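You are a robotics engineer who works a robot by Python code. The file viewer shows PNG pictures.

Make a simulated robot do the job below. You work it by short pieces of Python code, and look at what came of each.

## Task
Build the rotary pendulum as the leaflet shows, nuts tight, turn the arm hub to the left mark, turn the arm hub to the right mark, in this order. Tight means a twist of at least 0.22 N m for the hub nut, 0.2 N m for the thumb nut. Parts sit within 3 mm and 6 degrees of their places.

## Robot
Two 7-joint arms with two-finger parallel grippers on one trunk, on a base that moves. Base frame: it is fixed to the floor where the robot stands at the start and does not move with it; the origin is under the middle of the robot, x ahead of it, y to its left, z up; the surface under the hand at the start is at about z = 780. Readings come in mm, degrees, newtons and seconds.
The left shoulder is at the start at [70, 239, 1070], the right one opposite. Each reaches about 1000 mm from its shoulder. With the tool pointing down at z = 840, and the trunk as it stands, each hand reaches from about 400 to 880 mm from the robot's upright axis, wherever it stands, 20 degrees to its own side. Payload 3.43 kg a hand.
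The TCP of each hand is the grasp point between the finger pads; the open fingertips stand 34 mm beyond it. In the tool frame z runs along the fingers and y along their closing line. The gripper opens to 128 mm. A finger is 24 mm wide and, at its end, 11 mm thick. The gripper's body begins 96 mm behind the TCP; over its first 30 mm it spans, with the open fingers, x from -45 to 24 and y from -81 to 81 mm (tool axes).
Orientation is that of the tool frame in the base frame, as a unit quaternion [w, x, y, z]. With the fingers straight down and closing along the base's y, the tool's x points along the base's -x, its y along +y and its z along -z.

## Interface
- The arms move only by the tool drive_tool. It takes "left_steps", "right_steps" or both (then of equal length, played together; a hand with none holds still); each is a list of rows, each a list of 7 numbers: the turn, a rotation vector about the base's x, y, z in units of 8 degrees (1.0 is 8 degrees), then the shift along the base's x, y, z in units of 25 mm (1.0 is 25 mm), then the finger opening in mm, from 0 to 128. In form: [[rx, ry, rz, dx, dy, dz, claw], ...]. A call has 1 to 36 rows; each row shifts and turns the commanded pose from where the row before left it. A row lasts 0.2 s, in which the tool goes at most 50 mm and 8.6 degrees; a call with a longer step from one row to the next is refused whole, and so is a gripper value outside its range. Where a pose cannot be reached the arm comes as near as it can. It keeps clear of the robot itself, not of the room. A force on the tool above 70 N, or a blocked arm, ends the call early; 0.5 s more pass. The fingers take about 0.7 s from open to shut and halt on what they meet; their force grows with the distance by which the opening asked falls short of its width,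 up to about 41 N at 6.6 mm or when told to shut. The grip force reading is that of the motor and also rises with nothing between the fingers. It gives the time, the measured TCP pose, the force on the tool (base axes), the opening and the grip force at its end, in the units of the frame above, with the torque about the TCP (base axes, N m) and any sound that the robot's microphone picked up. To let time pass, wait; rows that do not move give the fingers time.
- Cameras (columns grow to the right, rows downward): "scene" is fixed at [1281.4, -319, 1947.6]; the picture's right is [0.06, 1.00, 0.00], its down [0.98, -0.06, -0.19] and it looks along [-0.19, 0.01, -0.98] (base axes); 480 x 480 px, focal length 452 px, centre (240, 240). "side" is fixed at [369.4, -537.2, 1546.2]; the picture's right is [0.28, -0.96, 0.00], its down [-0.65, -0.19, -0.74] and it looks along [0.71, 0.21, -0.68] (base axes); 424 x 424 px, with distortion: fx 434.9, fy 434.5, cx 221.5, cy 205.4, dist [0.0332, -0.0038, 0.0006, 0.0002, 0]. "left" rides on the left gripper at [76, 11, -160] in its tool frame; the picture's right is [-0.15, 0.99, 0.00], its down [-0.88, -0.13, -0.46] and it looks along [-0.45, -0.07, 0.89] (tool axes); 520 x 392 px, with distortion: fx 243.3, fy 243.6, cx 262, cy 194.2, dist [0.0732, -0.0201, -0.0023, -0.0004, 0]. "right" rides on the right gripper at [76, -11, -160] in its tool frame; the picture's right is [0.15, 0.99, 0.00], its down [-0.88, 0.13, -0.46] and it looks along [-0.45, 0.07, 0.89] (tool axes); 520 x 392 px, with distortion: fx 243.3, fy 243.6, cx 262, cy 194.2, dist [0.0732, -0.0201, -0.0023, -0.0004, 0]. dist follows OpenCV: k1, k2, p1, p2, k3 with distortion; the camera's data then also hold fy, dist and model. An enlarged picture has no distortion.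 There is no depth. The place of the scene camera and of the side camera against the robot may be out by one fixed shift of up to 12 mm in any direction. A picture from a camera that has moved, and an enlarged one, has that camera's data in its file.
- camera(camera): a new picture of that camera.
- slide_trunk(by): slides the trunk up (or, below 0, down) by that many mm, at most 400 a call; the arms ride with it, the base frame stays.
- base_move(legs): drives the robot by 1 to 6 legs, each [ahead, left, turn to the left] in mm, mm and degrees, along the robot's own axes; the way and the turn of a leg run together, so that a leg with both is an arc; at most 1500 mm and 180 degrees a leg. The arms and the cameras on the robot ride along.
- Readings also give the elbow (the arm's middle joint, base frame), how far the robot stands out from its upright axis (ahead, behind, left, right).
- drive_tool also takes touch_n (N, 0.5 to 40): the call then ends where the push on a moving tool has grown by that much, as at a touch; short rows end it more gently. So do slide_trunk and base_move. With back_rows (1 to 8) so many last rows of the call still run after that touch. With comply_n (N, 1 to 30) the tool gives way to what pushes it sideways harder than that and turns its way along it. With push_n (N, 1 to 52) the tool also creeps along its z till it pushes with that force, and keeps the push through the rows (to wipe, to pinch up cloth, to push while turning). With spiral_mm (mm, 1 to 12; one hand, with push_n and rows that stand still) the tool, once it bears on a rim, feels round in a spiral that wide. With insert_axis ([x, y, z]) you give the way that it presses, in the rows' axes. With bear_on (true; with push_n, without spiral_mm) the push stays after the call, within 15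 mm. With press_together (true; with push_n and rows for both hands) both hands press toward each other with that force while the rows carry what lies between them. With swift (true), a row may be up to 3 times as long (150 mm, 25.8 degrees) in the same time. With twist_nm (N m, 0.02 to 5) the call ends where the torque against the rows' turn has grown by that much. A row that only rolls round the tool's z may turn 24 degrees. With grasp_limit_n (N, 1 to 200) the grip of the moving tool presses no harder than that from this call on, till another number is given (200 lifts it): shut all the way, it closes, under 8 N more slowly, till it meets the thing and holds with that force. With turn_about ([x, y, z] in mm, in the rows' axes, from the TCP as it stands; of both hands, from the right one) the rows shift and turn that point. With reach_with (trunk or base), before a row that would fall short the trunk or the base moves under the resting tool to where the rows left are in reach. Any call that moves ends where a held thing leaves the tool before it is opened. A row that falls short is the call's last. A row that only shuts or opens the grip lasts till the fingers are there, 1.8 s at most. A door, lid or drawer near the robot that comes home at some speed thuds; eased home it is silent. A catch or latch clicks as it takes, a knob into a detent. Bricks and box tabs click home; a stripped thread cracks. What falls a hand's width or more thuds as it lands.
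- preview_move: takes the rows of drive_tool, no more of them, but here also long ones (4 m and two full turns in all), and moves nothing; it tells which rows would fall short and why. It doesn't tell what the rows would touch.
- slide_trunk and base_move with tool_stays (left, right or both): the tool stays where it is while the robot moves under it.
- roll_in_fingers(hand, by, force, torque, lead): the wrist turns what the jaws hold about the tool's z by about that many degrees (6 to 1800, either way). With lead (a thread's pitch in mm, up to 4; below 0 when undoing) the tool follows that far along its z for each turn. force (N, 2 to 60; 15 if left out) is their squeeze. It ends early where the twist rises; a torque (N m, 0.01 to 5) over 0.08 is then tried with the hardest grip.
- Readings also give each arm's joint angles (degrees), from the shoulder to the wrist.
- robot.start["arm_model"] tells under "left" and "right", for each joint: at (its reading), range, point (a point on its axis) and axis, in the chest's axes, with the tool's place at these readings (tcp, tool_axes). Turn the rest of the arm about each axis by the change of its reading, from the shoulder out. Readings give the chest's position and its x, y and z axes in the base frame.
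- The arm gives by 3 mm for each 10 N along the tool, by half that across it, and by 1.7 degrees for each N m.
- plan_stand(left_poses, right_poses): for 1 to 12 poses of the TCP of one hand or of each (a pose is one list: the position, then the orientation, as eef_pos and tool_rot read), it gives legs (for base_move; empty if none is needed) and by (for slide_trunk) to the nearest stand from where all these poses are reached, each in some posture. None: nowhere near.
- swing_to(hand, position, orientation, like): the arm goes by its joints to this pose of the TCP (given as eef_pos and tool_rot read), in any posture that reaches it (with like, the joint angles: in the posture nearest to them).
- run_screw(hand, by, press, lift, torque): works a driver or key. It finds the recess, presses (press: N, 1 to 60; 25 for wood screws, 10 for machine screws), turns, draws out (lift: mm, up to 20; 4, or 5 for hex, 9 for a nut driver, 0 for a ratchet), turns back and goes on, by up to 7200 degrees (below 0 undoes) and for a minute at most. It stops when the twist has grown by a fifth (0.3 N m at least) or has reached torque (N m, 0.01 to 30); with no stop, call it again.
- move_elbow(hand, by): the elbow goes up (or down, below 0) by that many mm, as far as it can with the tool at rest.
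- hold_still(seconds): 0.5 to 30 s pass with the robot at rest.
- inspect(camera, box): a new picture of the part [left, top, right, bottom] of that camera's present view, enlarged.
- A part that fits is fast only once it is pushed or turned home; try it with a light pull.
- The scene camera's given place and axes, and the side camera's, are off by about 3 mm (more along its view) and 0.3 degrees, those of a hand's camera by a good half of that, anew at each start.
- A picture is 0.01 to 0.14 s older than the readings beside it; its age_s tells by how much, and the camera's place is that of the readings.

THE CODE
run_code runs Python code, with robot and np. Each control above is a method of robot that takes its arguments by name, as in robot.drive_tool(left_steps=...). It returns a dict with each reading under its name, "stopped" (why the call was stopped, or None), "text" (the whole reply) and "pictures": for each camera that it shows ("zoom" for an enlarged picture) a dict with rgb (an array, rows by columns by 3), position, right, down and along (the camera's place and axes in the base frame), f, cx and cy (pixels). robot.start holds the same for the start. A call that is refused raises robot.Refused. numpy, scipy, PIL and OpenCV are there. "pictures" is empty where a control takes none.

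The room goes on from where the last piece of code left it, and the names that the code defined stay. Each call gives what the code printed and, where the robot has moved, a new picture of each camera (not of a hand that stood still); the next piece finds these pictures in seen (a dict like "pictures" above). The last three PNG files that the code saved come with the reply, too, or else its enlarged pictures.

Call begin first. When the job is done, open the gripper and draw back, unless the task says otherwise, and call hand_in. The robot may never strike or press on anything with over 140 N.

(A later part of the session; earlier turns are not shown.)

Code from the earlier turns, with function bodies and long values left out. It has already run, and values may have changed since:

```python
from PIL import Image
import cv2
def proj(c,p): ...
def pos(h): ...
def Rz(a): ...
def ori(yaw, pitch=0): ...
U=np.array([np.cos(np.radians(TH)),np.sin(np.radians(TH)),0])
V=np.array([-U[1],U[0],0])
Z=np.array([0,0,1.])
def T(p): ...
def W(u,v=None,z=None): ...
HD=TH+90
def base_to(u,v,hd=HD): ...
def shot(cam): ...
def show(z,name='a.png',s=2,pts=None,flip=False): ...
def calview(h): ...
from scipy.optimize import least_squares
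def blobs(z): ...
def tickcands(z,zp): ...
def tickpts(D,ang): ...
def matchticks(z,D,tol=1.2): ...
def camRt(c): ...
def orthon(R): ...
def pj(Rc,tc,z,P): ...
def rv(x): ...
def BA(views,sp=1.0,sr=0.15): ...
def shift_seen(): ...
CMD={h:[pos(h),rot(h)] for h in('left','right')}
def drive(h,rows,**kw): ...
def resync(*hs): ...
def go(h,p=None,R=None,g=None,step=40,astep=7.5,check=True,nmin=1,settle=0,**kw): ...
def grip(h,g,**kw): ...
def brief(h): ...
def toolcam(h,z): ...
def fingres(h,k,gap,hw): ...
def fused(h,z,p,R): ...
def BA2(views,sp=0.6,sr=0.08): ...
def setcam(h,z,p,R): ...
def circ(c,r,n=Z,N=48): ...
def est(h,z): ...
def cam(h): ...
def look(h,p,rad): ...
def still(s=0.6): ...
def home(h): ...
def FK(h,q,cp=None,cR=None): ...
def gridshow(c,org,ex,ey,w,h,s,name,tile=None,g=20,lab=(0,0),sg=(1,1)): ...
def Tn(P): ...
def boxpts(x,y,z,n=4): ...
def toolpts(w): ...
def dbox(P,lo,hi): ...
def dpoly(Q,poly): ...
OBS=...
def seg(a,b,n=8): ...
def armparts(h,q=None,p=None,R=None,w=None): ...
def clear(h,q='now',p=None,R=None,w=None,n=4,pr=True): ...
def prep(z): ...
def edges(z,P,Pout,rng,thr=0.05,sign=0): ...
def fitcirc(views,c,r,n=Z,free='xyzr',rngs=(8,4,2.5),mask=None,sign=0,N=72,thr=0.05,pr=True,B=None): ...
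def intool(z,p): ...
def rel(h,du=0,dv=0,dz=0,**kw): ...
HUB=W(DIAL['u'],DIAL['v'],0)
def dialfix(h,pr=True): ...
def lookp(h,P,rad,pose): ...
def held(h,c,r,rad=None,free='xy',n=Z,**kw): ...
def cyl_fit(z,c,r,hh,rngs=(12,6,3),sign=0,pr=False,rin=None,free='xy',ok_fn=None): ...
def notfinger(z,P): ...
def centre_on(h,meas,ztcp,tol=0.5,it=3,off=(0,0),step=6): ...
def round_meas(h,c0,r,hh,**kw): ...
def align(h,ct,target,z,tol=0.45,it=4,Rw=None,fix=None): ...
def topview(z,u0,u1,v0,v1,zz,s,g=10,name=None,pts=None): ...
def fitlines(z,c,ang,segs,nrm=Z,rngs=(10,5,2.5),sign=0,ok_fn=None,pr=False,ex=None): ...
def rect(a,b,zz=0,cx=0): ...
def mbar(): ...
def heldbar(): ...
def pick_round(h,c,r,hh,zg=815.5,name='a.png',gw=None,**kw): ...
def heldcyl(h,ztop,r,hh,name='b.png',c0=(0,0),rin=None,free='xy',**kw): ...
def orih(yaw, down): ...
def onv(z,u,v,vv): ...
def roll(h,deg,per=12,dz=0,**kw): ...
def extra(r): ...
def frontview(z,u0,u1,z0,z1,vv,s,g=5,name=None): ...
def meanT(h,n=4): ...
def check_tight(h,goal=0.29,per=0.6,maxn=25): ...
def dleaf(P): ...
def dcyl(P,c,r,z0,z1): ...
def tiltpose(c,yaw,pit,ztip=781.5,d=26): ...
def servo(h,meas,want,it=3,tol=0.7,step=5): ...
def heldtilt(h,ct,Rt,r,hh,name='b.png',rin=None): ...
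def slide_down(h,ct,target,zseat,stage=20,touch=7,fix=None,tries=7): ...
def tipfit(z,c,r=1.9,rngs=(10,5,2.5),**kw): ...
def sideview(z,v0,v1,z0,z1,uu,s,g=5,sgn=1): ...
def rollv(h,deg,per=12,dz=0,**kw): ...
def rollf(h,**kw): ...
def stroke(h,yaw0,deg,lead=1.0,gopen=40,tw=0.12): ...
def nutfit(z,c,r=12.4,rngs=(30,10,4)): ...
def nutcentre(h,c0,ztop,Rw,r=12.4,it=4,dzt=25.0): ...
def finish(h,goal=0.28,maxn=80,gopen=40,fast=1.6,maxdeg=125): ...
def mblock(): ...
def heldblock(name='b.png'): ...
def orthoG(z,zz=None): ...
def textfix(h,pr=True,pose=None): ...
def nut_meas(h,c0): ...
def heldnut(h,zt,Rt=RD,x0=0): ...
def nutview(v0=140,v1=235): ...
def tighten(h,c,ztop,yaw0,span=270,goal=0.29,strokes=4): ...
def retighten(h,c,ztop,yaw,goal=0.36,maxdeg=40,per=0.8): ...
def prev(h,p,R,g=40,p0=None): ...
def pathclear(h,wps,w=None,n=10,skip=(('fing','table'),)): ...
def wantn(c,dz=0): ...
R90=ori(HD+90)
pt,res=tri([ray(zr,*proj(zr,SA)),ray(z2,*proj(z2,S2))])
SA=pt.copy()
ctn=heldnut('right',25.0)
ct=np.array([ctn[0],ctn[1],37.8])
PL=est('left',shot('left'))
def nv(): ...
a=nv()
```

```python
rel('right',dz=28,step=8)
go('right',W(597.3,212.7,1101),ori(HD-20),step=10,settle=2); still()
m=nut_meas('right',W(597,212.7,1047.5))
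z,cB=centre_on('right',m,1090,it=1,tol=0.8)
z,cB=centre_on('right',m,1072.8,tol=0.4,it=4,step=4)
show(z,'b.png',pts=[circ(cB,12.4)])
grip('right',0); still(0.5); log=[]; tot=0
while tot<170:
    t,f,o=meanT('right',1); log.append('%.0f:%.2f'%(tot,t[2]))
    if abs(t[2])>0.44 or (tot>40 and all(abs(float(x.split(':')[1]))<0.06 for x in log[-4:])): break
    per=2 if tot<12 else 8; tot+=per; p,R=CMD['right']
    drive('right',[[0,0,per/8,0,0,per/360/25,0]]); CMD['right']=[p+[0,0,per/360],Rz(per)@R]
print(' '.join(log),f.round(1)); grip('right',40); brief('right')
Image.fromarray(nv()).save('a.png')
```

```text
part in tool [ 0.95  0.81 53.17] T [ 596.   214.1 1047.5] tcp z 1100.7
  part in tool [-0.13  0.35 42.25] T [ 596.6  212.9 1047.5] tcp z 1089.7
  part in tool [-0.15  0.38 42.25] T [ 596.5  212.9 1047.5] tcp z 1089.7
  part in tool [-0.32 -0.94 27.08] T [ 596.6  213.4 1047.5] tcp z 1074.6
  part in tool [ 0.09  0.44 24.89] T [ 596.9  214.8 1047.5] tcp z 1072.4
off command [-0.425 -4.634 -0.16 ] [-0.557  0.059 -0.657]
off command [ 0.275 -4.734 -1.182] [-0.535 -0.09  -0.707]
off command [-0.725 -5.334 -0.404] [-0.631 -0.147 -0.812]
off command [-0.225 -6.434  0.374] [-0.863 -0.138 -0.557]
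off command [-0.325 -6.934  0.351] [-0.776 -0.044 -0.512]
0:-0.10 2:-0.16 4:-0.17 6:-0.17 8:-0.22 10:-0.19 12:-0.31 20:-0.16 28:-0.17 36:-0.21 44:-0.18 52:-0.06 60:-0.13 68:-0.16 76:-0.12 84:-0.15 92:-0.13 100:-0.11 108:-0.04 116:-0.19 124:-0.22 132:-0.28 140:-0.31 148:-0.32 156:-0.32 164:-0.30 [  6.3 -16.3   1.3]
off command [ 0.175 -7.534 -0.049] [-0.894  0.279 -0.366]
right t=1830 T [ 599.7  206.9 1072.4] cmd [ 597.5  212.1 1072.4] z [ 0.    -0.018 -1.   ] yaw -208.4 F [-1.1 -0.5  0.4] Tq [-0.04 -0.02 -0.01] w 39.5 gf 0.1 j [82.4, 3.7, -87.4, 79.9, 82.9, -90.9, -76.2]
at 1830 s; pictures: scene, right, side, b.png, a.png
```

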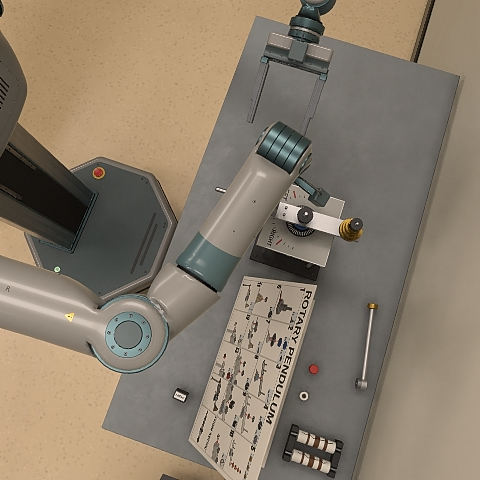

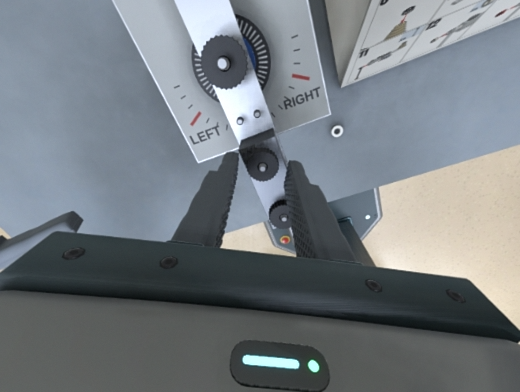

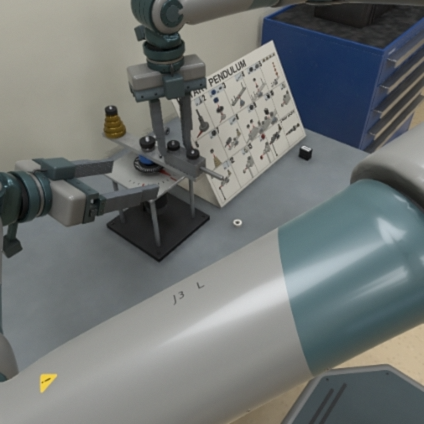

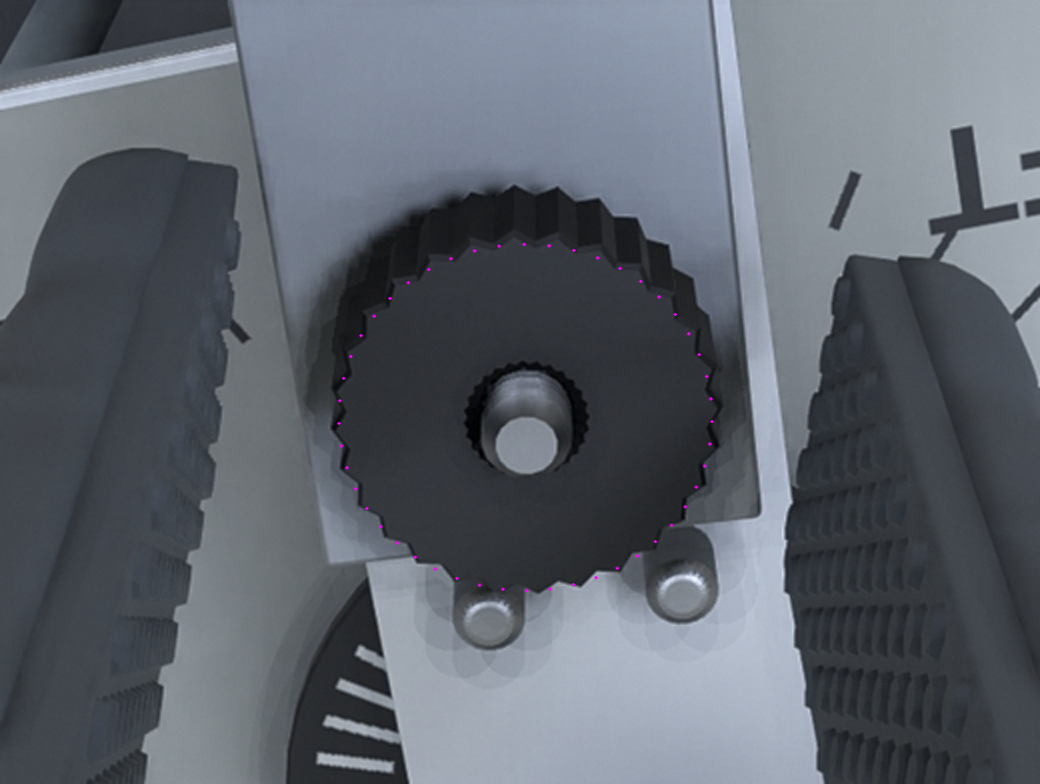

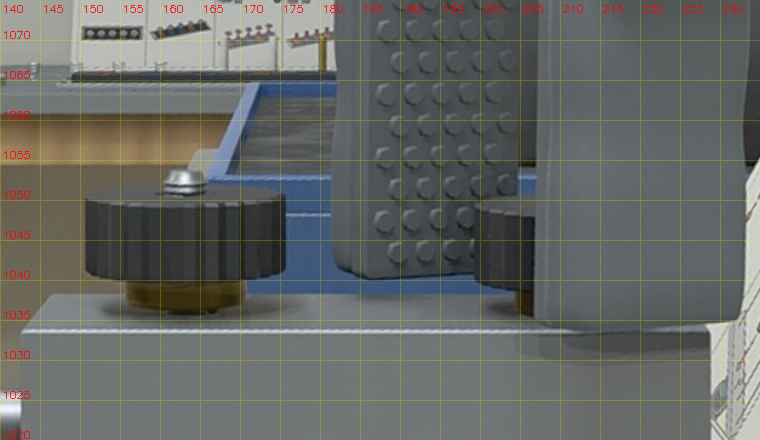

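```python
resync('right'); rel('right',dz=45,step=8)
go('right',W(600,125,1122),ori(HD+90),step=15,settle=2); still()
p,R=textfix('right'); zr=lookp('right',W(602,185,1025),55,(p,R))
a=topview(zr,572,642,130,260,1004.3,7,g=5); b=topview(zr,572,642,130,260,1034.3,7,g=5)
Image.fromarray(np.hstack([a,b])).save('a.png')
Image.fromarray(sideview(lookp('left',W(603,186,1045),36,PL),140,235,1020,1075,603,10)).save('b.png')
```

```text
off command [-0.7  6.  -0.9] [ 0.95  -0.264  0.469]
off command [-0.945  6.618 -0.1  ] [ 0.003 -0.584  0.424]
textfix 133 u range 125.0 [-0.74 -1.27 -0.41 -0.04  0.05 -0.05] rms 0.89
at 1835 s; pictures: scene, right, side, a.png, b.png
```

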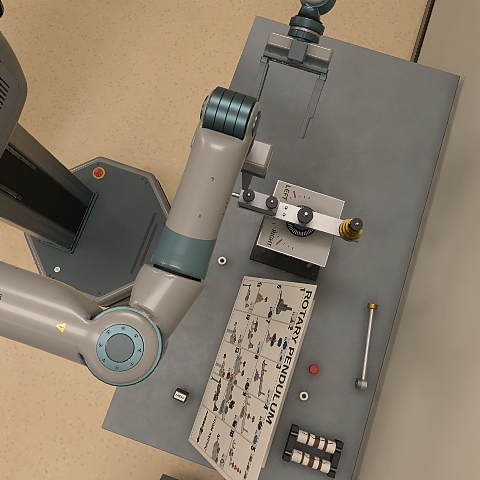

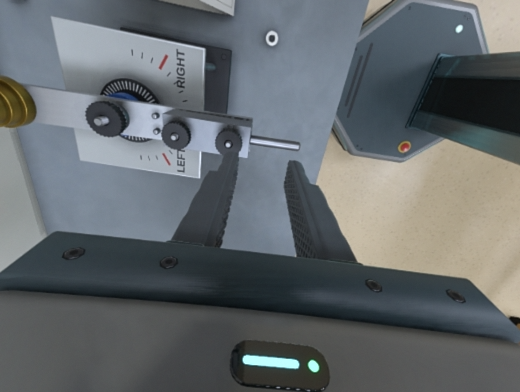

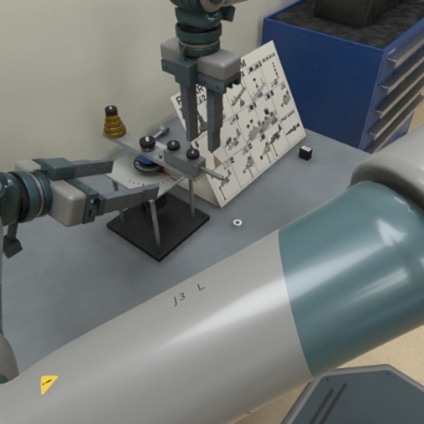

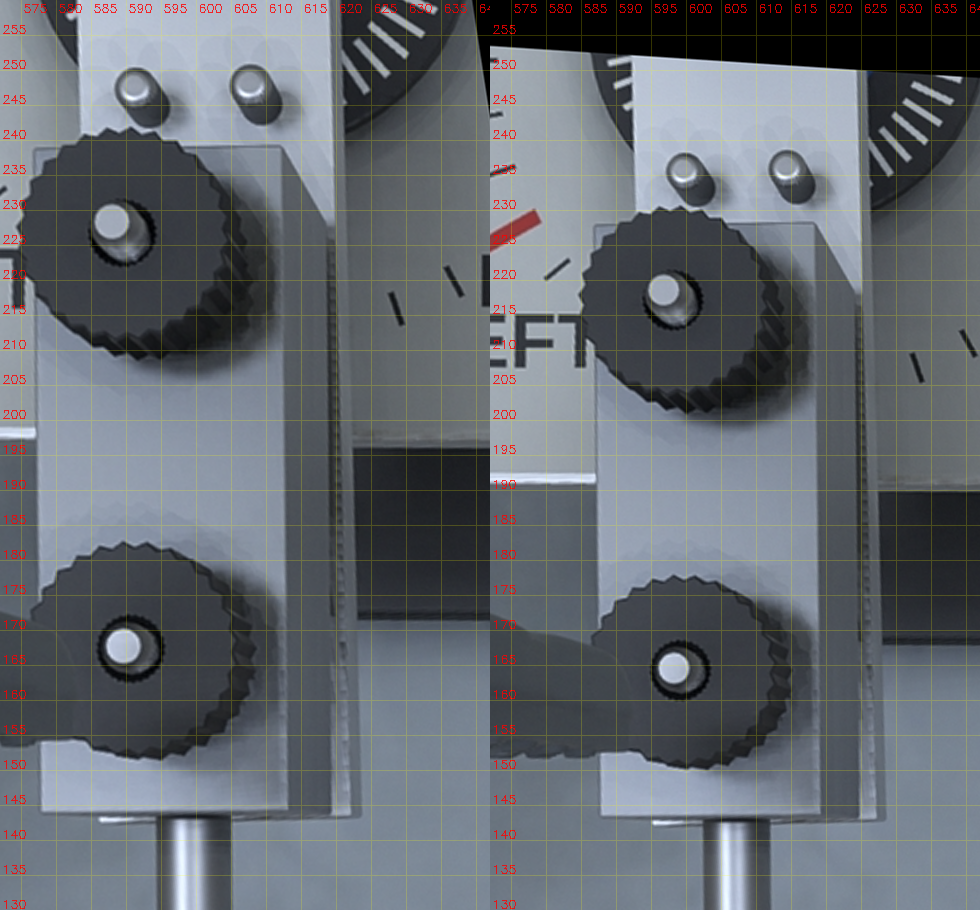

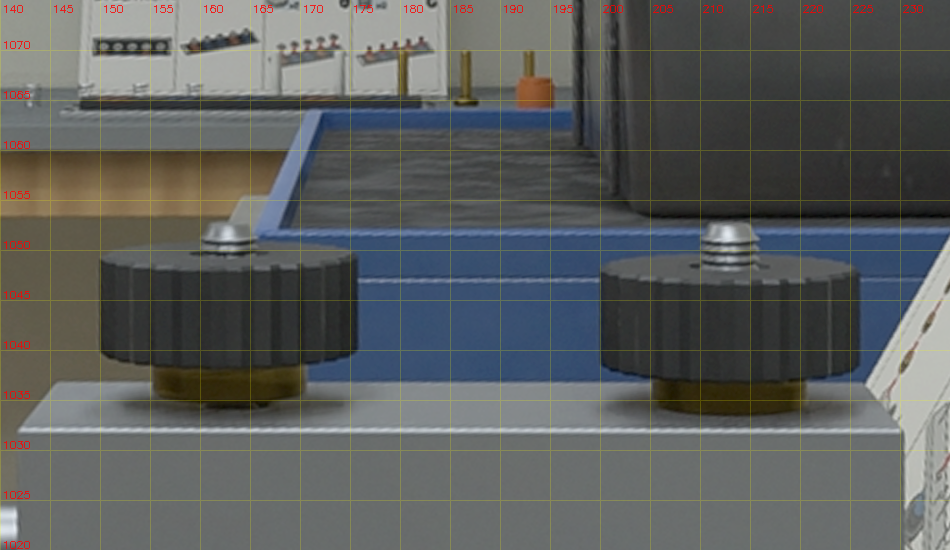

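```python
def barblk(z,ang=1.0,name=None):
    """angles of bar and block from a view with the camera on the +u side"""
    Hh=np.array(HUB,float); out={}
    ex=lambda a:Rz(a)@(-V)   # along the bar to the front
    def line(s0,s1,off,zz,a,sign,rngs=(14,6,3)):
        o=np.array([off,off],float)
        for rng in rngs:
            s=np.linspace(s0,s1,30); f=ex(a); rt=np.cross(Z,f)
            P=lambda o:np.array([Hh[0],Hh[1],zz])+s[:,None]*f+np.linspace(o[0],o[1],30)[:,None]*rt
            P0=P(o); E,nn,ok,g=edges(z,P0,P0+0.5*rt*np.sign(off),rng,0.03,sign)
            r=least_squares(lambda x:((proj(z,P(x))-E)*nn).sum(1)[ok],o,loss='cauchy',f_scale=0.7); o=r.x
        return o,P(o),np.median(np.abs(r.fun))
    return line
print(HUB, T(HUB) if len(HUB)==3 else '')
resync('right'); rel('right',dz=3,settle=2); still()
go('right',W(602.8,187.7,1110),ori(HD+2),g=56,step=15,settle=3); still(); resync('right')
p,R=textfix('right'); print(T(p),np.degrees(np.arctan2(-R[0,1],R[1,1]))-HD)
z=lookp('right',W(602,185,1030),60,(p,R))
a=topview(z,572,642,130,260,1004.3,7,g=5); b=topview(z,572,642,130,260,1034.3,7,g=5)
Image.fromarray(np.hstack([a,b])).save('a.png')
```

```text
[1055.751 -176.437    0.   ] [600.65  287.679   0.   ]
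textfix 62 u range 136.0 [-0.12 -0.26 -1.01 -0.02 -0.02 -0.  ] rms 0.67
[ 604.004  186.326 1109.583] 2.006856016400917
at 1840 s; pictures: scene, right, side, a.png
```

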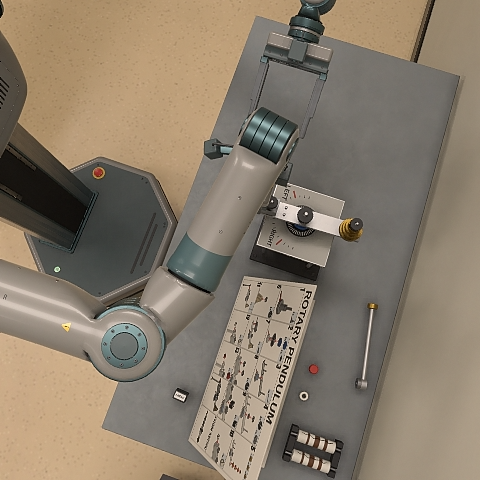

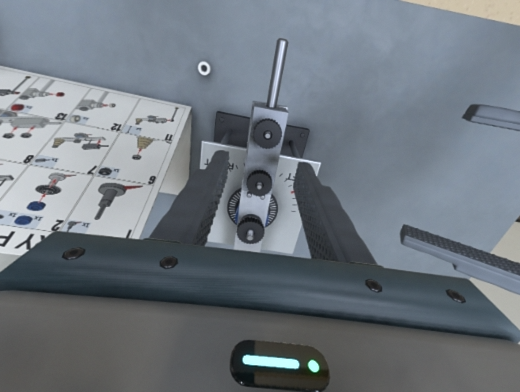

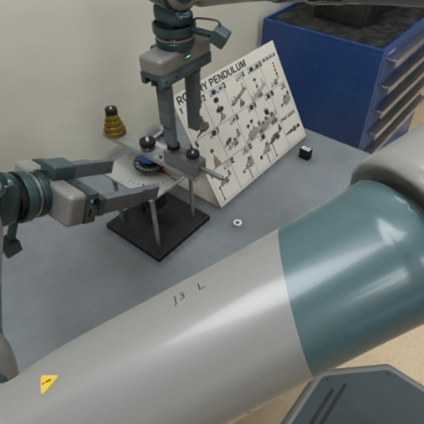

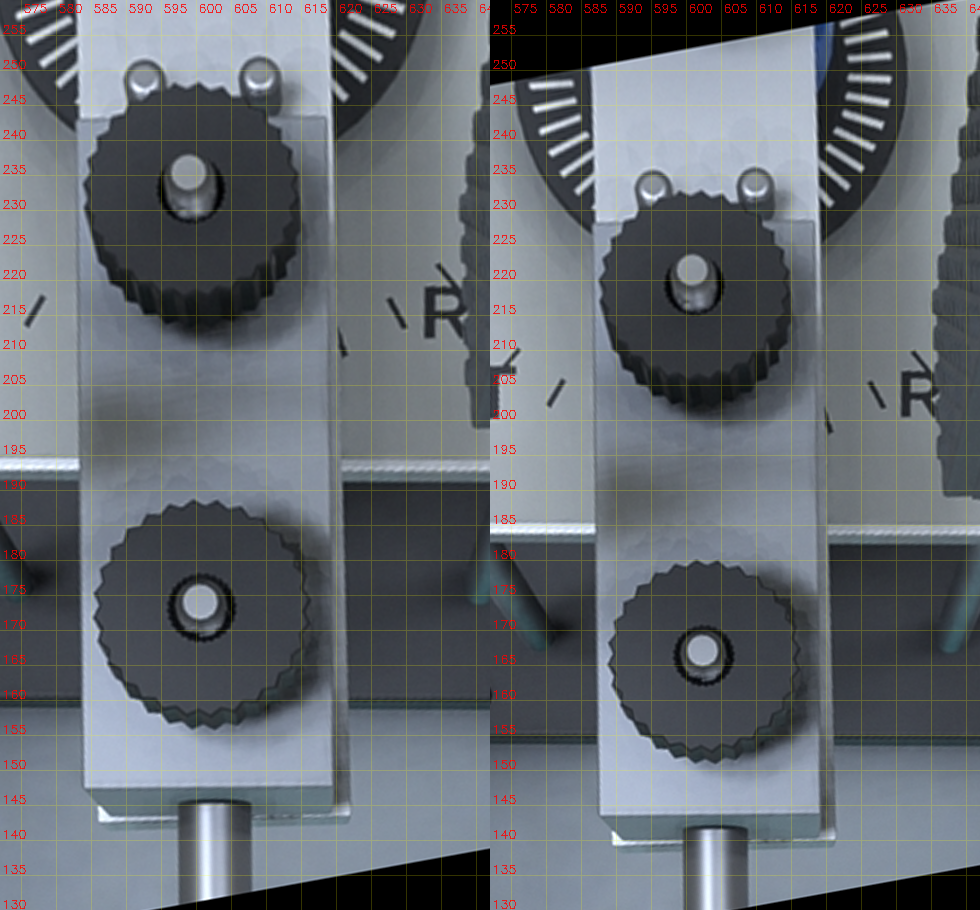

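```python
Rb=ori(HD+2.2)
p,R=align('right',np.array([0,0,25.]),W(602.9,186.5,0),1075,tol=0.5,it=2,Rw=Rb,fix=textfix)
p,R=align('right',np.array([0,0,25.]),W(602.9,186.5,0),1050,tol=0.3,it=4,Rw=Rb,fix=textfix)
grip('right',0); still(1.0); brief('right')
p,R=textfix('right'); z=lookp('right',W(602,185,1030),60,(p,R))
a=topview(z,572,642,130,260,1004.3,7,g=5); b=topview(z,572,642,130,260,1034.3,7,g=5)
Image.fromarray(np.hstack([a,b])).save('a.png')
```

```text
err [-1.18  0.22] z 1109.6
  err [-1.11  0.12] z 1075.1
  err [-0.32 -0.4 ] z 1074.9
  err [-0.32 -0.4 ] z 1074.9
  err [0.68 0.44] z 1049.5
  err [0.71 0.41] z 1049.6
  err [-0.5  -0.61] z 1050.6
  err [-0.15 -0.24] z 1050.0
right t=1852 T [ 603.8  187.3 1049.4] cmd [ 603.2  186.7 1050.2] z [-0.001 -0.002 -1.   ] yaw 1.9 F [2.4 0.9 0.3] Tq [ 0.   -0.03 -0.26] w 31.8 gf 40.5 j [76.7, 4.9, -83.0, 85.0, 76.1, -94.5, 76.2]
textfix 30 u range 147.0 [-0.22 -0.38 -0.4   0.    0.01 -0.05] rms 0.28
at 1852 s; pictures: scene, right, side, a.png
```

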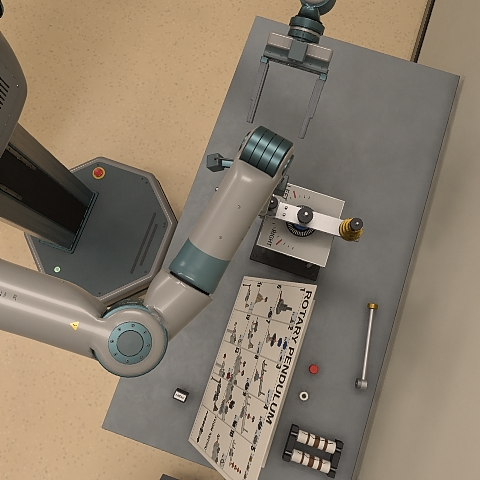

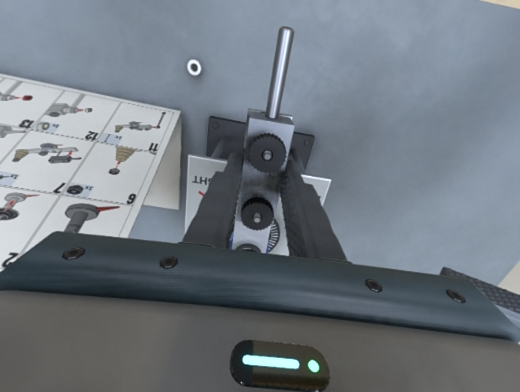

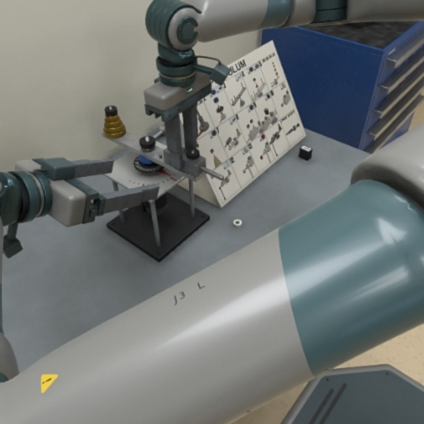

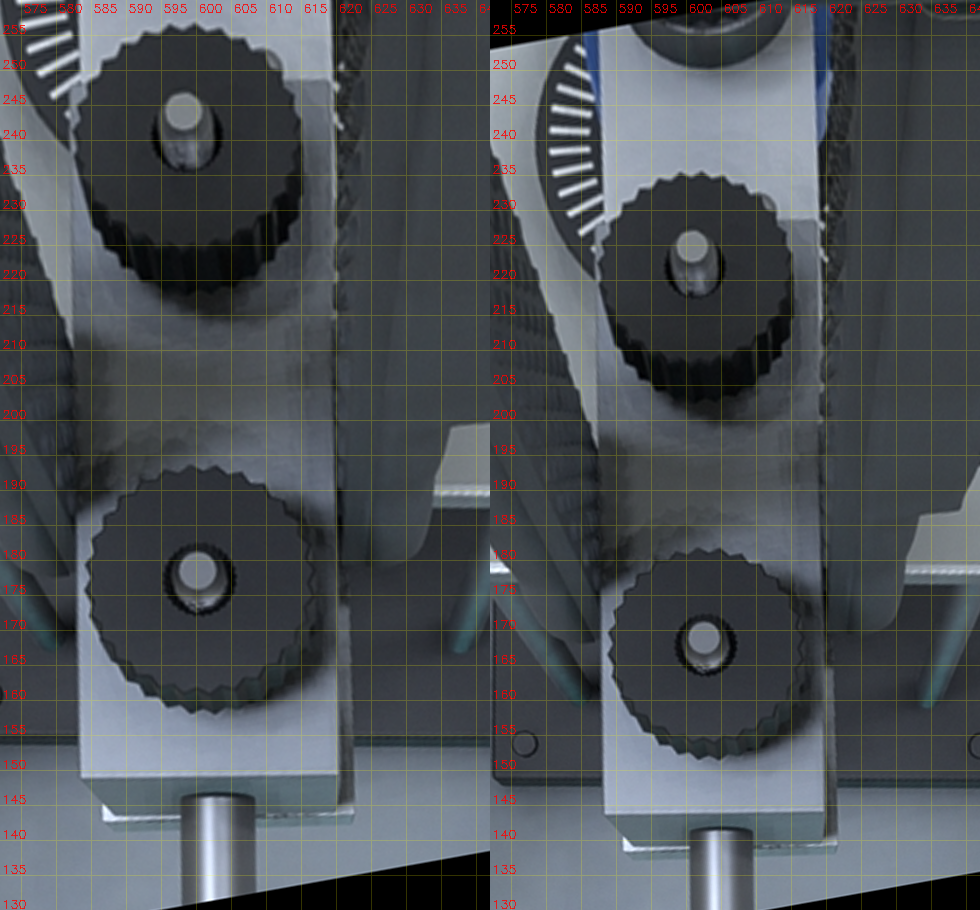

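```python
grip('right',46); still(); rel('right',dz=45,step=8)
go('right',W(603.7,162.8,1094),ori(HD+40),g=40,step=10,settle=2); still()
m=nut_meas('right',W(603.7,162.8,1048.7))
z,cA=centre_on('right',m,1074,tol=0.4,it=4,step=4)
rollf('right',by=380,force=12,lead=1.0)
a=sideview(lookp('left',W(603,186,1045),36,PL),140,235,1020,1075,603,10)
ok,cA=tighten('right',cA,1047.7,None,span=200,goal=0.29,strokes=3); print(ok)
brief('right')
Image.fromarray(np.vstack([a,sideview(lookp('left',W(603,186,1045),36,PL),140,235,1020,1075,603,10)])).save('a.png')
```

```text
part in tool [-0.1   0.34 44.41] T [ 604.1  163.8 1048.7] tcp z 1093.1
  part in tool [-0.46 -0.38 26.46] T [ 602.8  163.8 1048.7] tcp z 1075.2
  part in tool [-0.46 -0.32 26.52] T [ 602.8  163.8 1048.7] tcp z 1075.2
  part in tool [-0.13  0.18 25.4 ] T [ 602.7  163.8 1048.7] tcp z 1074.1
   > fingers rolled: 380.0
   > strokes: 4
right t=1889 T [ 601.7  164.1 1073.2] cmd [ 601.7  164.1 1073.2] z [-0.003 -0.003 -1.   ] yaw 20.0 F [ 0.1  0.7 -0.2] Tq [ 0.02 -0.01  0.01] w 38.6 gf 0.0 j [69.2, 3.5, -70.3, 90.2, 68.3, -107.0, 59.1]
  part in tool [-0.24 -0.05 24.37] T [ 602.3  163.3 1047.7] tcp z 1072.1
0:-0.04 24:0.05 48:0.07 72:0.11 79:0.06 86:0.12 94:0.15 101:0.10 108:0.11 115:0.16 122:0.13 130:0.11 137:0.26 143:0.14 150:0.15 157:0.24 163:0.17 170:0.23 175:0.18 181:0.21 186:0.22 192:0.16 199:0.17 F [-1.5 -2.   2.4]
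  part in tool [-0.1  -0.58 25.17] T [ 602.4  162.1 1047.1] tcp z 1072.3
off command [-1.025  0.3    0.215] [-0.104  0.441  1.296]
off command [-1.025  0.2    0.455] [-0.295  0.536  1.258]
off command [ 0.175 -0.1    0.469] [-0.188  0.628  1.072]
off command [ 0.075 -0.2    0.473] [0.058 0.538 1.093]
off command [-0.425  0.8    0.81 ] [0.46  0.305 1.075]
66:0.23 67:0.22 67:0.20 69:0.22 70:0.17 72:0.33 74:0.17 75:0.25 76:0.23 77:0.21 78:0.27 79:0.26 80:0.26 81:0.20 82:0.28 83:0.22 84:0.28 85:0.28 85:0.26 86:0.28 87:0.24 87:0.19 89:0.23 90:0.28 91:0.34 
 held twist 0.292 F [-2.   1.  -0.1]
True
right t=2103 T [ 603.4  162.2 1073. ] cmd [ 602.5  162.6 1072.3] z [-0.005  0.004 -1.   ] yaw -218.8 F [0.2 0.3 0.3] Tq [ 0.02 -0.01 -0.01] w 40.2 gf 0.1 j [81.5, 6.0, -85.7, 90.8, 81.3, -93.1, -57.6]
at 2103 s; pictures: scene, right, side, a.png
```

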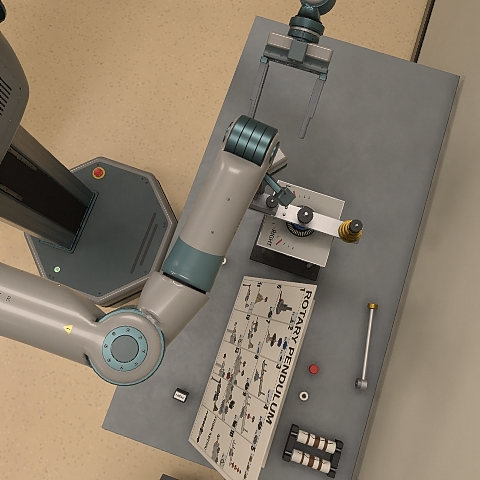

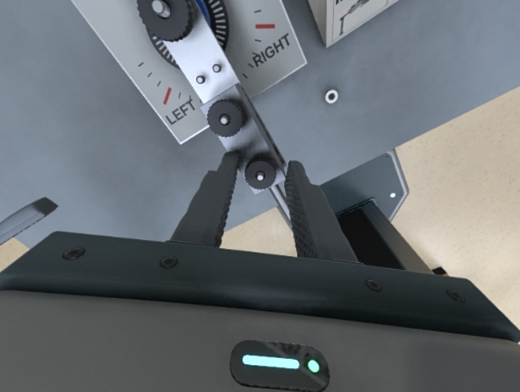

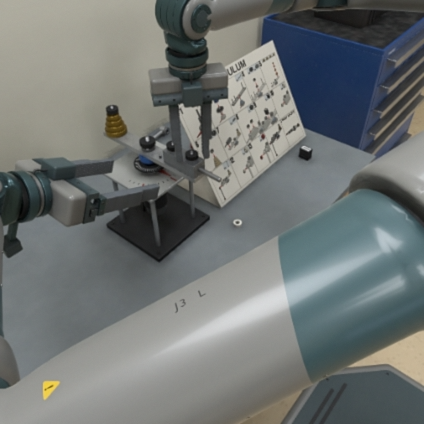

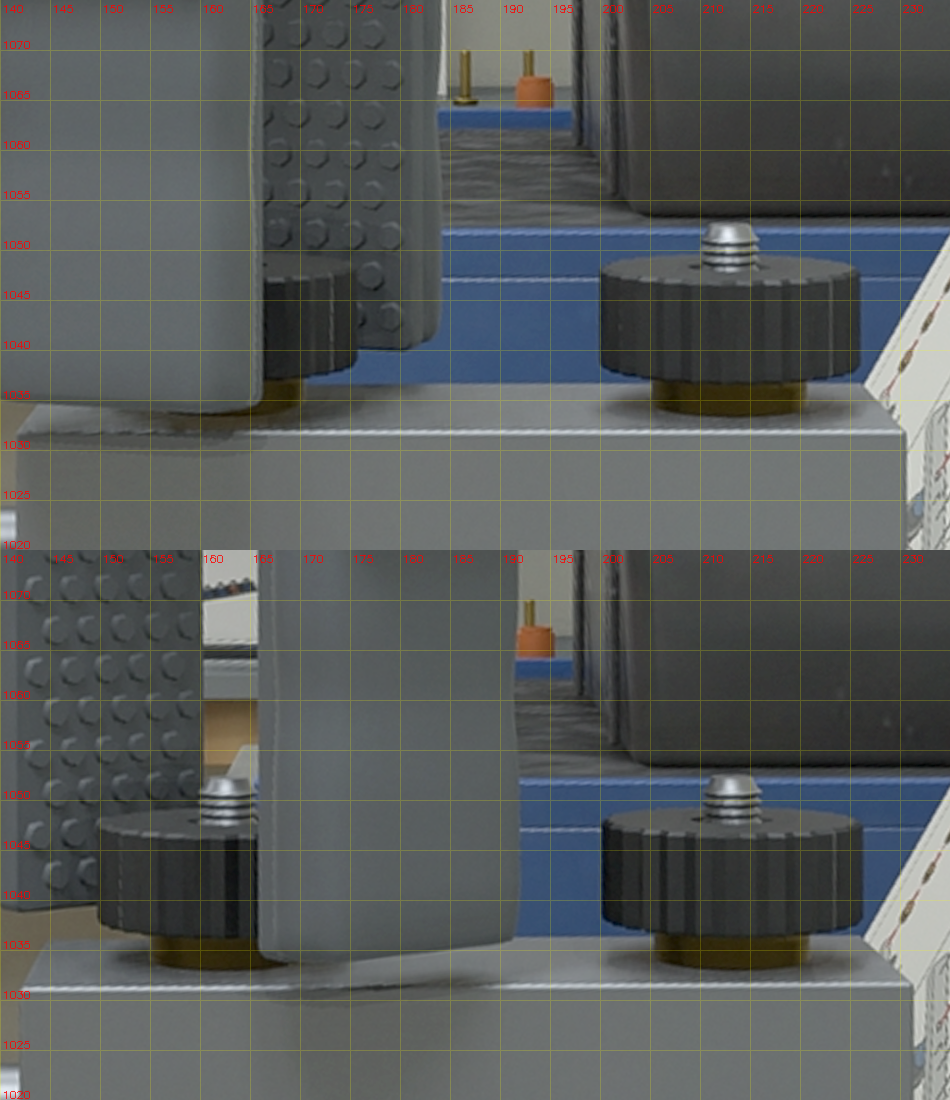

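```python
ok,cA=retighten('right',cA,1047.0,120,goal=0.35,maxdeg=45,per=1.0); print(ok)
still(); rel('right',dz=26,step=8)
go('right',W(601.5,212.7,1098),ori(HD+150),step=10,settle=2); still()
m=nut_meas('right',W(601.5,212.7,1047.3))
z,cB=centre_on('right',m,1090,it=1,tol=0.8)
z,cB=centre_on('right',m,1072.5,tol=0.4,it=4,step=4)
ok,cB=tighten('right',cB,1047.3,None,span=200,goal=0.29,strokes=3); print(ok)
brief('right')
Image.fromarray(sideview(lookp('left',W(603,186,1045),36,PL),140,235,1020,1075,603,10)).save('a.png')
```

```text
part in tool [-1.29 -0.33 24.52] T [ 601.   163.3 1047. ] tcp z 1071.5
  part in tool [ 0.39  0.46 24.22] T [ 601.   162.9 1047. ] tcp z 1071.2
  part in tool [-1.39 -0.26 27.44] T [ 599.9  162.3 1047. ] tcp z 1074.4
  part in tool [ 0.7  -0.42 24.35] T [ 600.2  162.8 1047. ] tcp z 1071.4
  part in tool [-0.27  0.53 24.38] T [ 600.3  161.9 1047. ] tcp z 1071.4
off command [-1.579  0.647  0.977] [0.299 0.213 1.182]
0:-0.05 1:0.21 2:0.28 3:0.29 4:0.21 5:0.25 6:0.18 7:0.17 8:0.16 9:0.18 10:0.22 11:0.27 12:0.28 13:0.27 14:0.29 15:0.34 16:0.30 17:0.40 18:0.28 19:0.42 
 held twist 0.343 F [-2.6  0.9  0.3]
True
  part in tool [-1.33 -2.1  50.83] T [ 598.9  212.2 1047.3] tcp z 1098.1
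  part in tool [-0.39  1.34 41.93] T [ 598.4  212.5 1047.3] tcp z 1089.2
  part in tool [-0.41  1.36 41.93] T [ 598.4  212.5 1047.3] tcp z 1089.2
  part in tool [ 0.12 -0.44 26.09] T [ 598.7  213.1 1047.3] tcp z 1073.4
  part in tool [ 0.74  0.09 25.95] T [ 599.4  212.3 1047.3] tcp z 1073.3
  part in tool [-1.09  0.49 26.71] T [ 600.7  212.5 1047.3] tcp z 1074.0
  part in tool [ 0.11 -0.24 22.31] T [ 599.8  213.3 1047.3] tcp z 1069.6
  part in tool [-0.09 -0.32 26.86] T [ 599.1  212.2 1047.3] tcp z 1074.2
  part in tool [ 0.46  0.84 23.89] T [ 599.7  212.6 1047.3] tcp z 1071.2
off command [-1.896 -1.881  1.256] [-0.173  0.394  1.161]
off command [-2.096 -1.581  1.27 ] [0.002 0.351 1.241]
off command [-2.196 -1.581  1.179] [0.423 0.289 1.109]
off command [-0.996 -0.181  1.319] [-0.037  0.168  1.191]
95:0.22 96:0.13 98:0.17 99:0.15 101:0.21 103:0.21 105:0.30 106:0.25 107:0.27 108:0.26 109:0.26 109:0.24 110:0.24 111:0.19 113:0.33 114:0.22 115:0.26 116:0.23 116:0.27 117:0.23 118:0.21 120:0.16 121:0.20 123:0.24 124:0.32 
 held twist 0.328 F [-4.5  3.3  0.4]
True
right t=2270 T [ 599.9  212.6 1072.3] cmd [ 599.7  211.9 1071.9] z [-0.    -0.006 -1.   ] yaw 101.7 F [0.6 0.4 0.6] Tq [ 0.    0.   -0.02] w 40.5 gf 0.0 j [79.7, 3.5, -83.7, 79.3, 79.0, -93.4, -27.5]
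at 2270 s; pictures: scene, right, side, a.png
```

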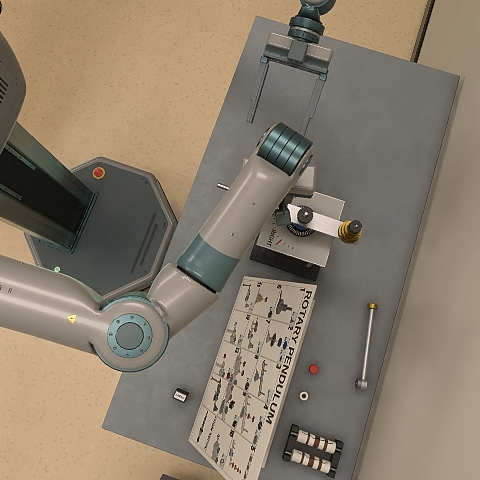

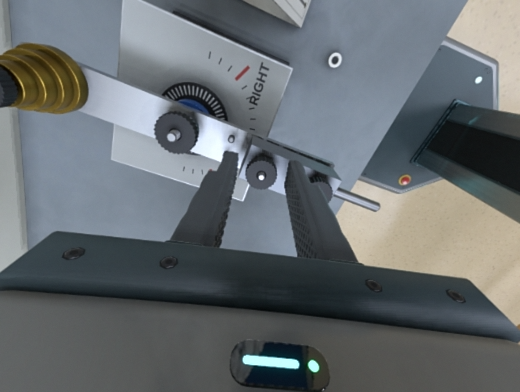

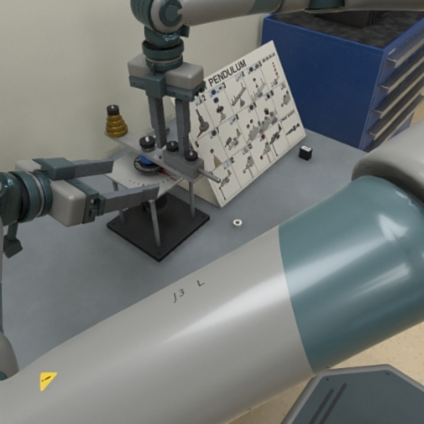

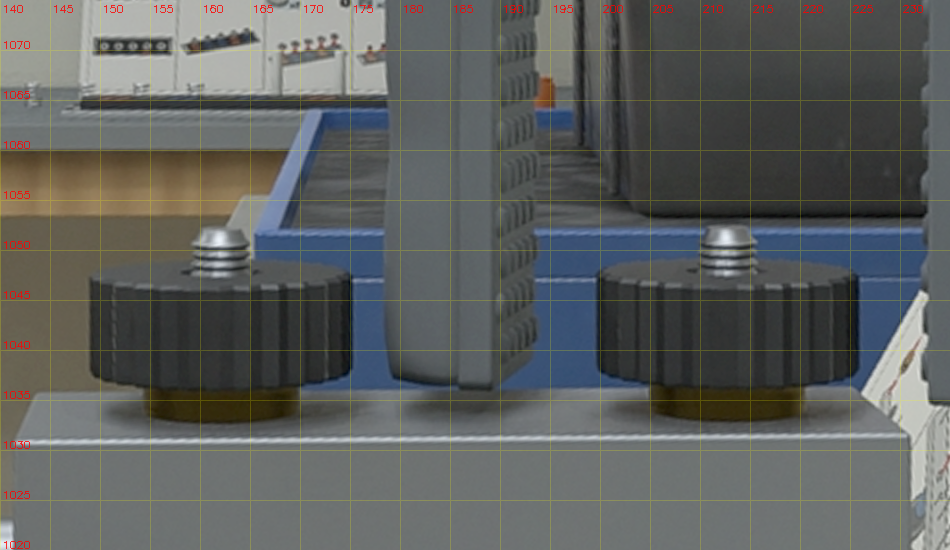

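```python
ok,cB=retighten('right',cB,1047.0,100,goal=0.36,maxdeg=45,per=1.0); print(ok)
still(); resync('right'); rel('right',dz=26,step=8)
go('right',W(598.5,162.7,1098),ori(HD+100),step=10,settle=2); still()
m=nut_meas('right',W(598.5,162.7,1047.0))
z,cA=centre_on('right',m,1088,it=1,tol=0.8)
z,cA=centre_on('right',m,1072.5,tol=0.5,it=2,step=4)
ok,cA=retighten('right',cA,1047.0,100,goal=0.36,maxdeg=45,per=1.0); print(ok)
still(); resync('right'); rel('right',dz=45,step=8)
go('right',W(598,187,1112),ori(HD+2),g=56,step=15,settle=3); still()
p,R=textfix('right'); z=lookp('right',W(600,185,1030),60,(p,R))
a=topview(z,565,635,130,260,1004.3,7,g=5); b=topview(z,565,635,130,260,1034.3,7,g=5)
Image.fromarray(np.hstack([a,b])).save('a.png')
```

```text
part in tool [-1.36 -0.72 25.92] T [ 598.8  212.1 1047. ] tcp z 1072.9
  part in tool [ 0.29  0.21 25.5 ] T [ 597.5  212.4 1047. ] tcp z 1072.5
0:0.08 1:0.21 2:0.30 3:0.26 4:0.24 5:0.17 6:0.24 7:0.21 8:0.18 9:0.16 10:0.27 11:0.32 12:0.34 13:0.35 14:0.41 
 held twist 0.415 F [-4.4  3.3  1.1]
True
  part in tool [-3.65 -1.07 50.14] T [ 594.8  162.6 1047. ] tcp z 1097.1
  part in tool [-0.22  0.07 41.79] T [ 594.2  162.8 1047. ] tcp z 1088.8
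  part in tool [-0.22  0.11 41.79] T [ 594.2  162.7 1047. ] tcp z 1088.8
  part in tool [-0.51  0.32 24.73] T [ 594.2  163.3 1047. ] tcp z 1071.7
  part in tool [ 0.51 -0.02 24.49] T [ 594.   162.5 1047. ] tcp z 1071.5
  part in tool [ 0.42  0.47 24.29] T [ 594.1  162.9 1047. ] tcp z 1071.3
  part in tool [-0.51  0.1  26.27] T [ 594.   161.9 1047. ] tcp z 1073.3
  part in tool [-0.12 -0.44 26.62] T [ 594.   163.4 1047. ] tcp z 1073.6
off command [-0.044  0.575 -1.323] [-0.077  0.301  1.22 ]
0:-0.01 1:0.24 2:0.36 3:0.36 
 held twist 0.345 F [-2.8  2.5 -0.2]
True
textfix 90 u range 139.0 [-0.69 -0.05  0.24  0.07  0.05 -0.1 ] rms 0.37
at 2332 s; pictures: scene, right, side, a.png
```

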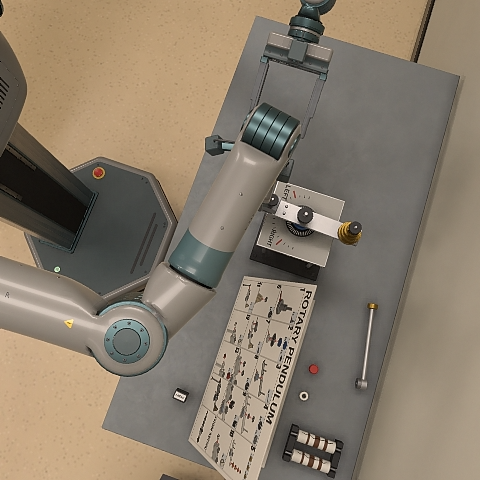

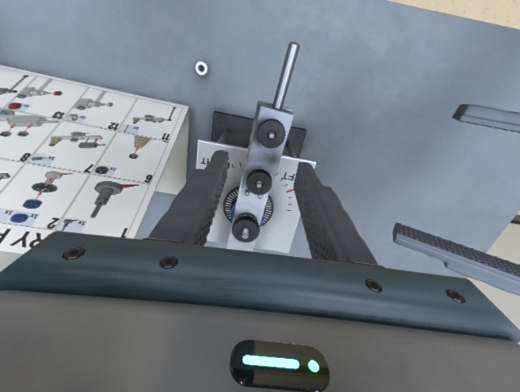

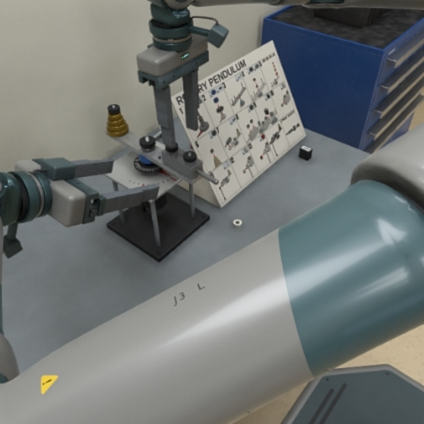

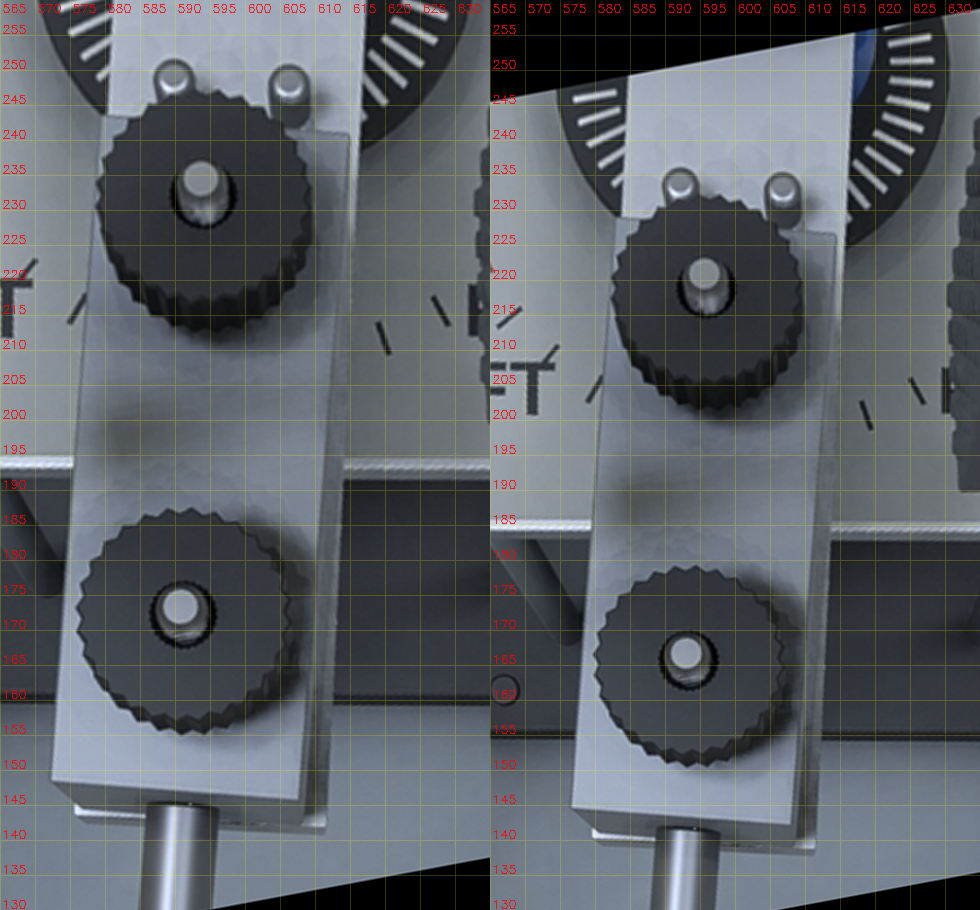

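```python
OBS['blk']=lambda P:np.minimum(dbox(P,(576,140,994),(616,230,1056)),dbox(P,(580,80,1012),(600,145,1028)))
wps=[(W(720,90,1115),ori(HD+2)),(W(1010,130,1100),ori(HD,20)),(W(1020,185,990),ori(HD,58))]
if pathclear('right',wps,100)>20:
    for p,R in wps: go('right',p,R,g=100,step=35); clear('right')
    go('right',settle=2); still()
def leafpt(u,s): # s: mm up the sheet from its foot
    d=np.array([352-200,1052-780.]); d/=np.linalg.norm(d); return W(u,200+s*d[0],780+s*d[1])
def leafview(z,u0,u1,s0,s1,k):
    X,Y=np.meshgrid(u0+(np.arange(int((u1-u0)*k))+.5)/k,s1-(np.arange(int((s1-s0)*k))+.5)/k)
    d=leafpt(0,1)-leafpt(0,0); P=leafpt(0,0)+X[...,None]*U+Y[...,None]*d
    uv=proj(z,P.reshape(-1,3)).reshape(*X.shape,2).astype(np.float32)-0.5
    return cv2.remap(z['rgb'],uv[...,0],uv[...,1],cv2.INTER_CUBIC)
z=look('right',leafpt(1030,135),75); Image.fromarray(leafview(z,930,1130,70,200,5)).save('a.png')
```

```text
path [(42, 'fing', 'blk', 0.2), (70, 'fing', 'blk', 0.0), (96, 'fing', 'leaf', 1.0)]
right clear [(70, 'fing', 'blk'), (87, 'fing', 'bar'), (144, 'body', 'blk'), (151, 'body', 'bar')]
right clear [(191, 'fing', 'leaf'), (254, 'body', 'leaf'), (255, 'box', 'leaf'), (298, 'fing', 'stand')]
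right clear [(97, 'fing', 'leaf'), (191, 'body', 'leaf'), (194, 'fing', 'table'), (206, 'box', 'leaf')]
at 2340 s; pictures: scene, right, side, a.png
```

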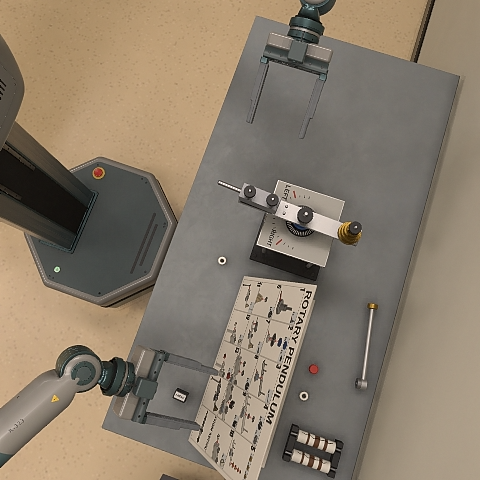

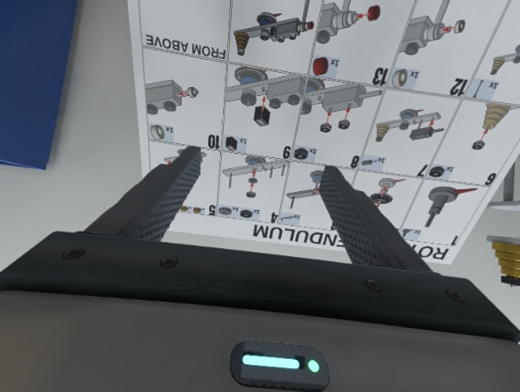

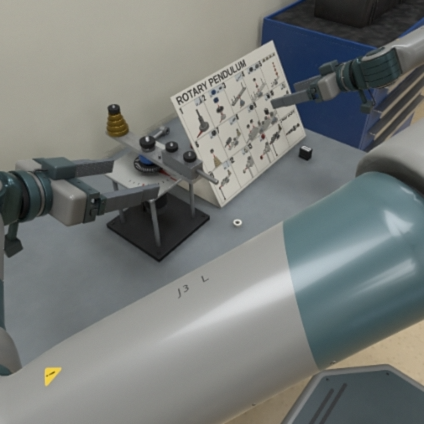

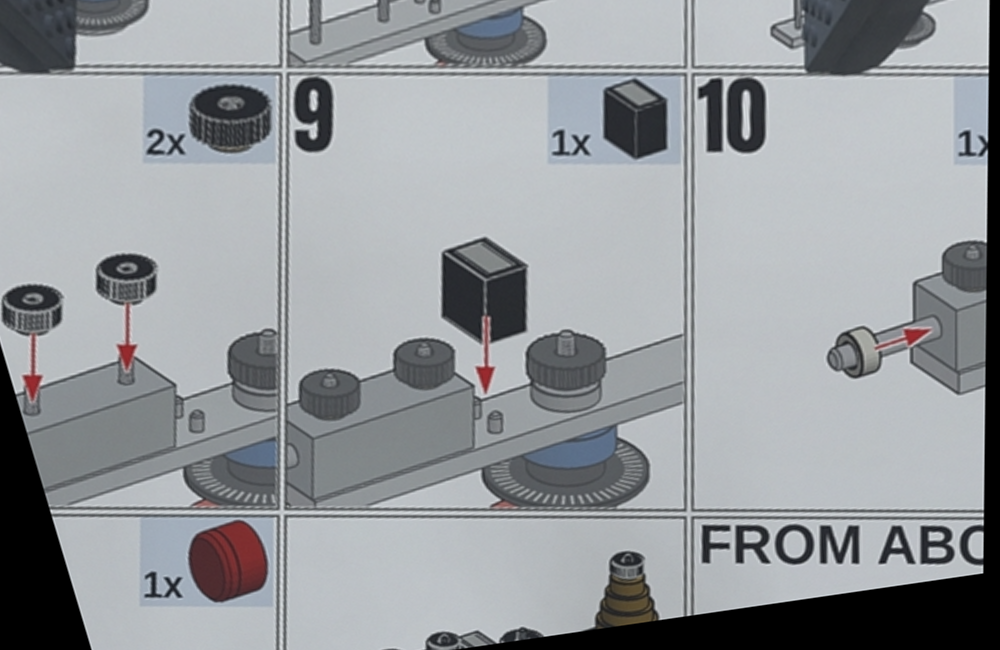

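```python
z=look('right',leafpt(1070,60),80); Image.fromarray(leafview(z,980,1165,5,105,5.5)).save('a.png')
go('right',W(880,175,975),ori(HD,55),step=30,settle=2); still(); clear('right')
z=look('right',leafpt(790,55),55); a=leafview(z,731,850,5,105,6)
z=look('right',leafpt(905,55),62); b=leafview(z,820,990,5,105,6)
Image.fromarray(a).save('b.png'); Image.fromarray(b).save('c.png')
```

```text
right clear [(95, 'fing', 'leaf'), (130, 'fing', 'stand'), (161, 'body', 'stand'), (176, 'fing', 'table')]
at 2343 s; pictures: scene, right, side, a.png, b.png, c.png
```

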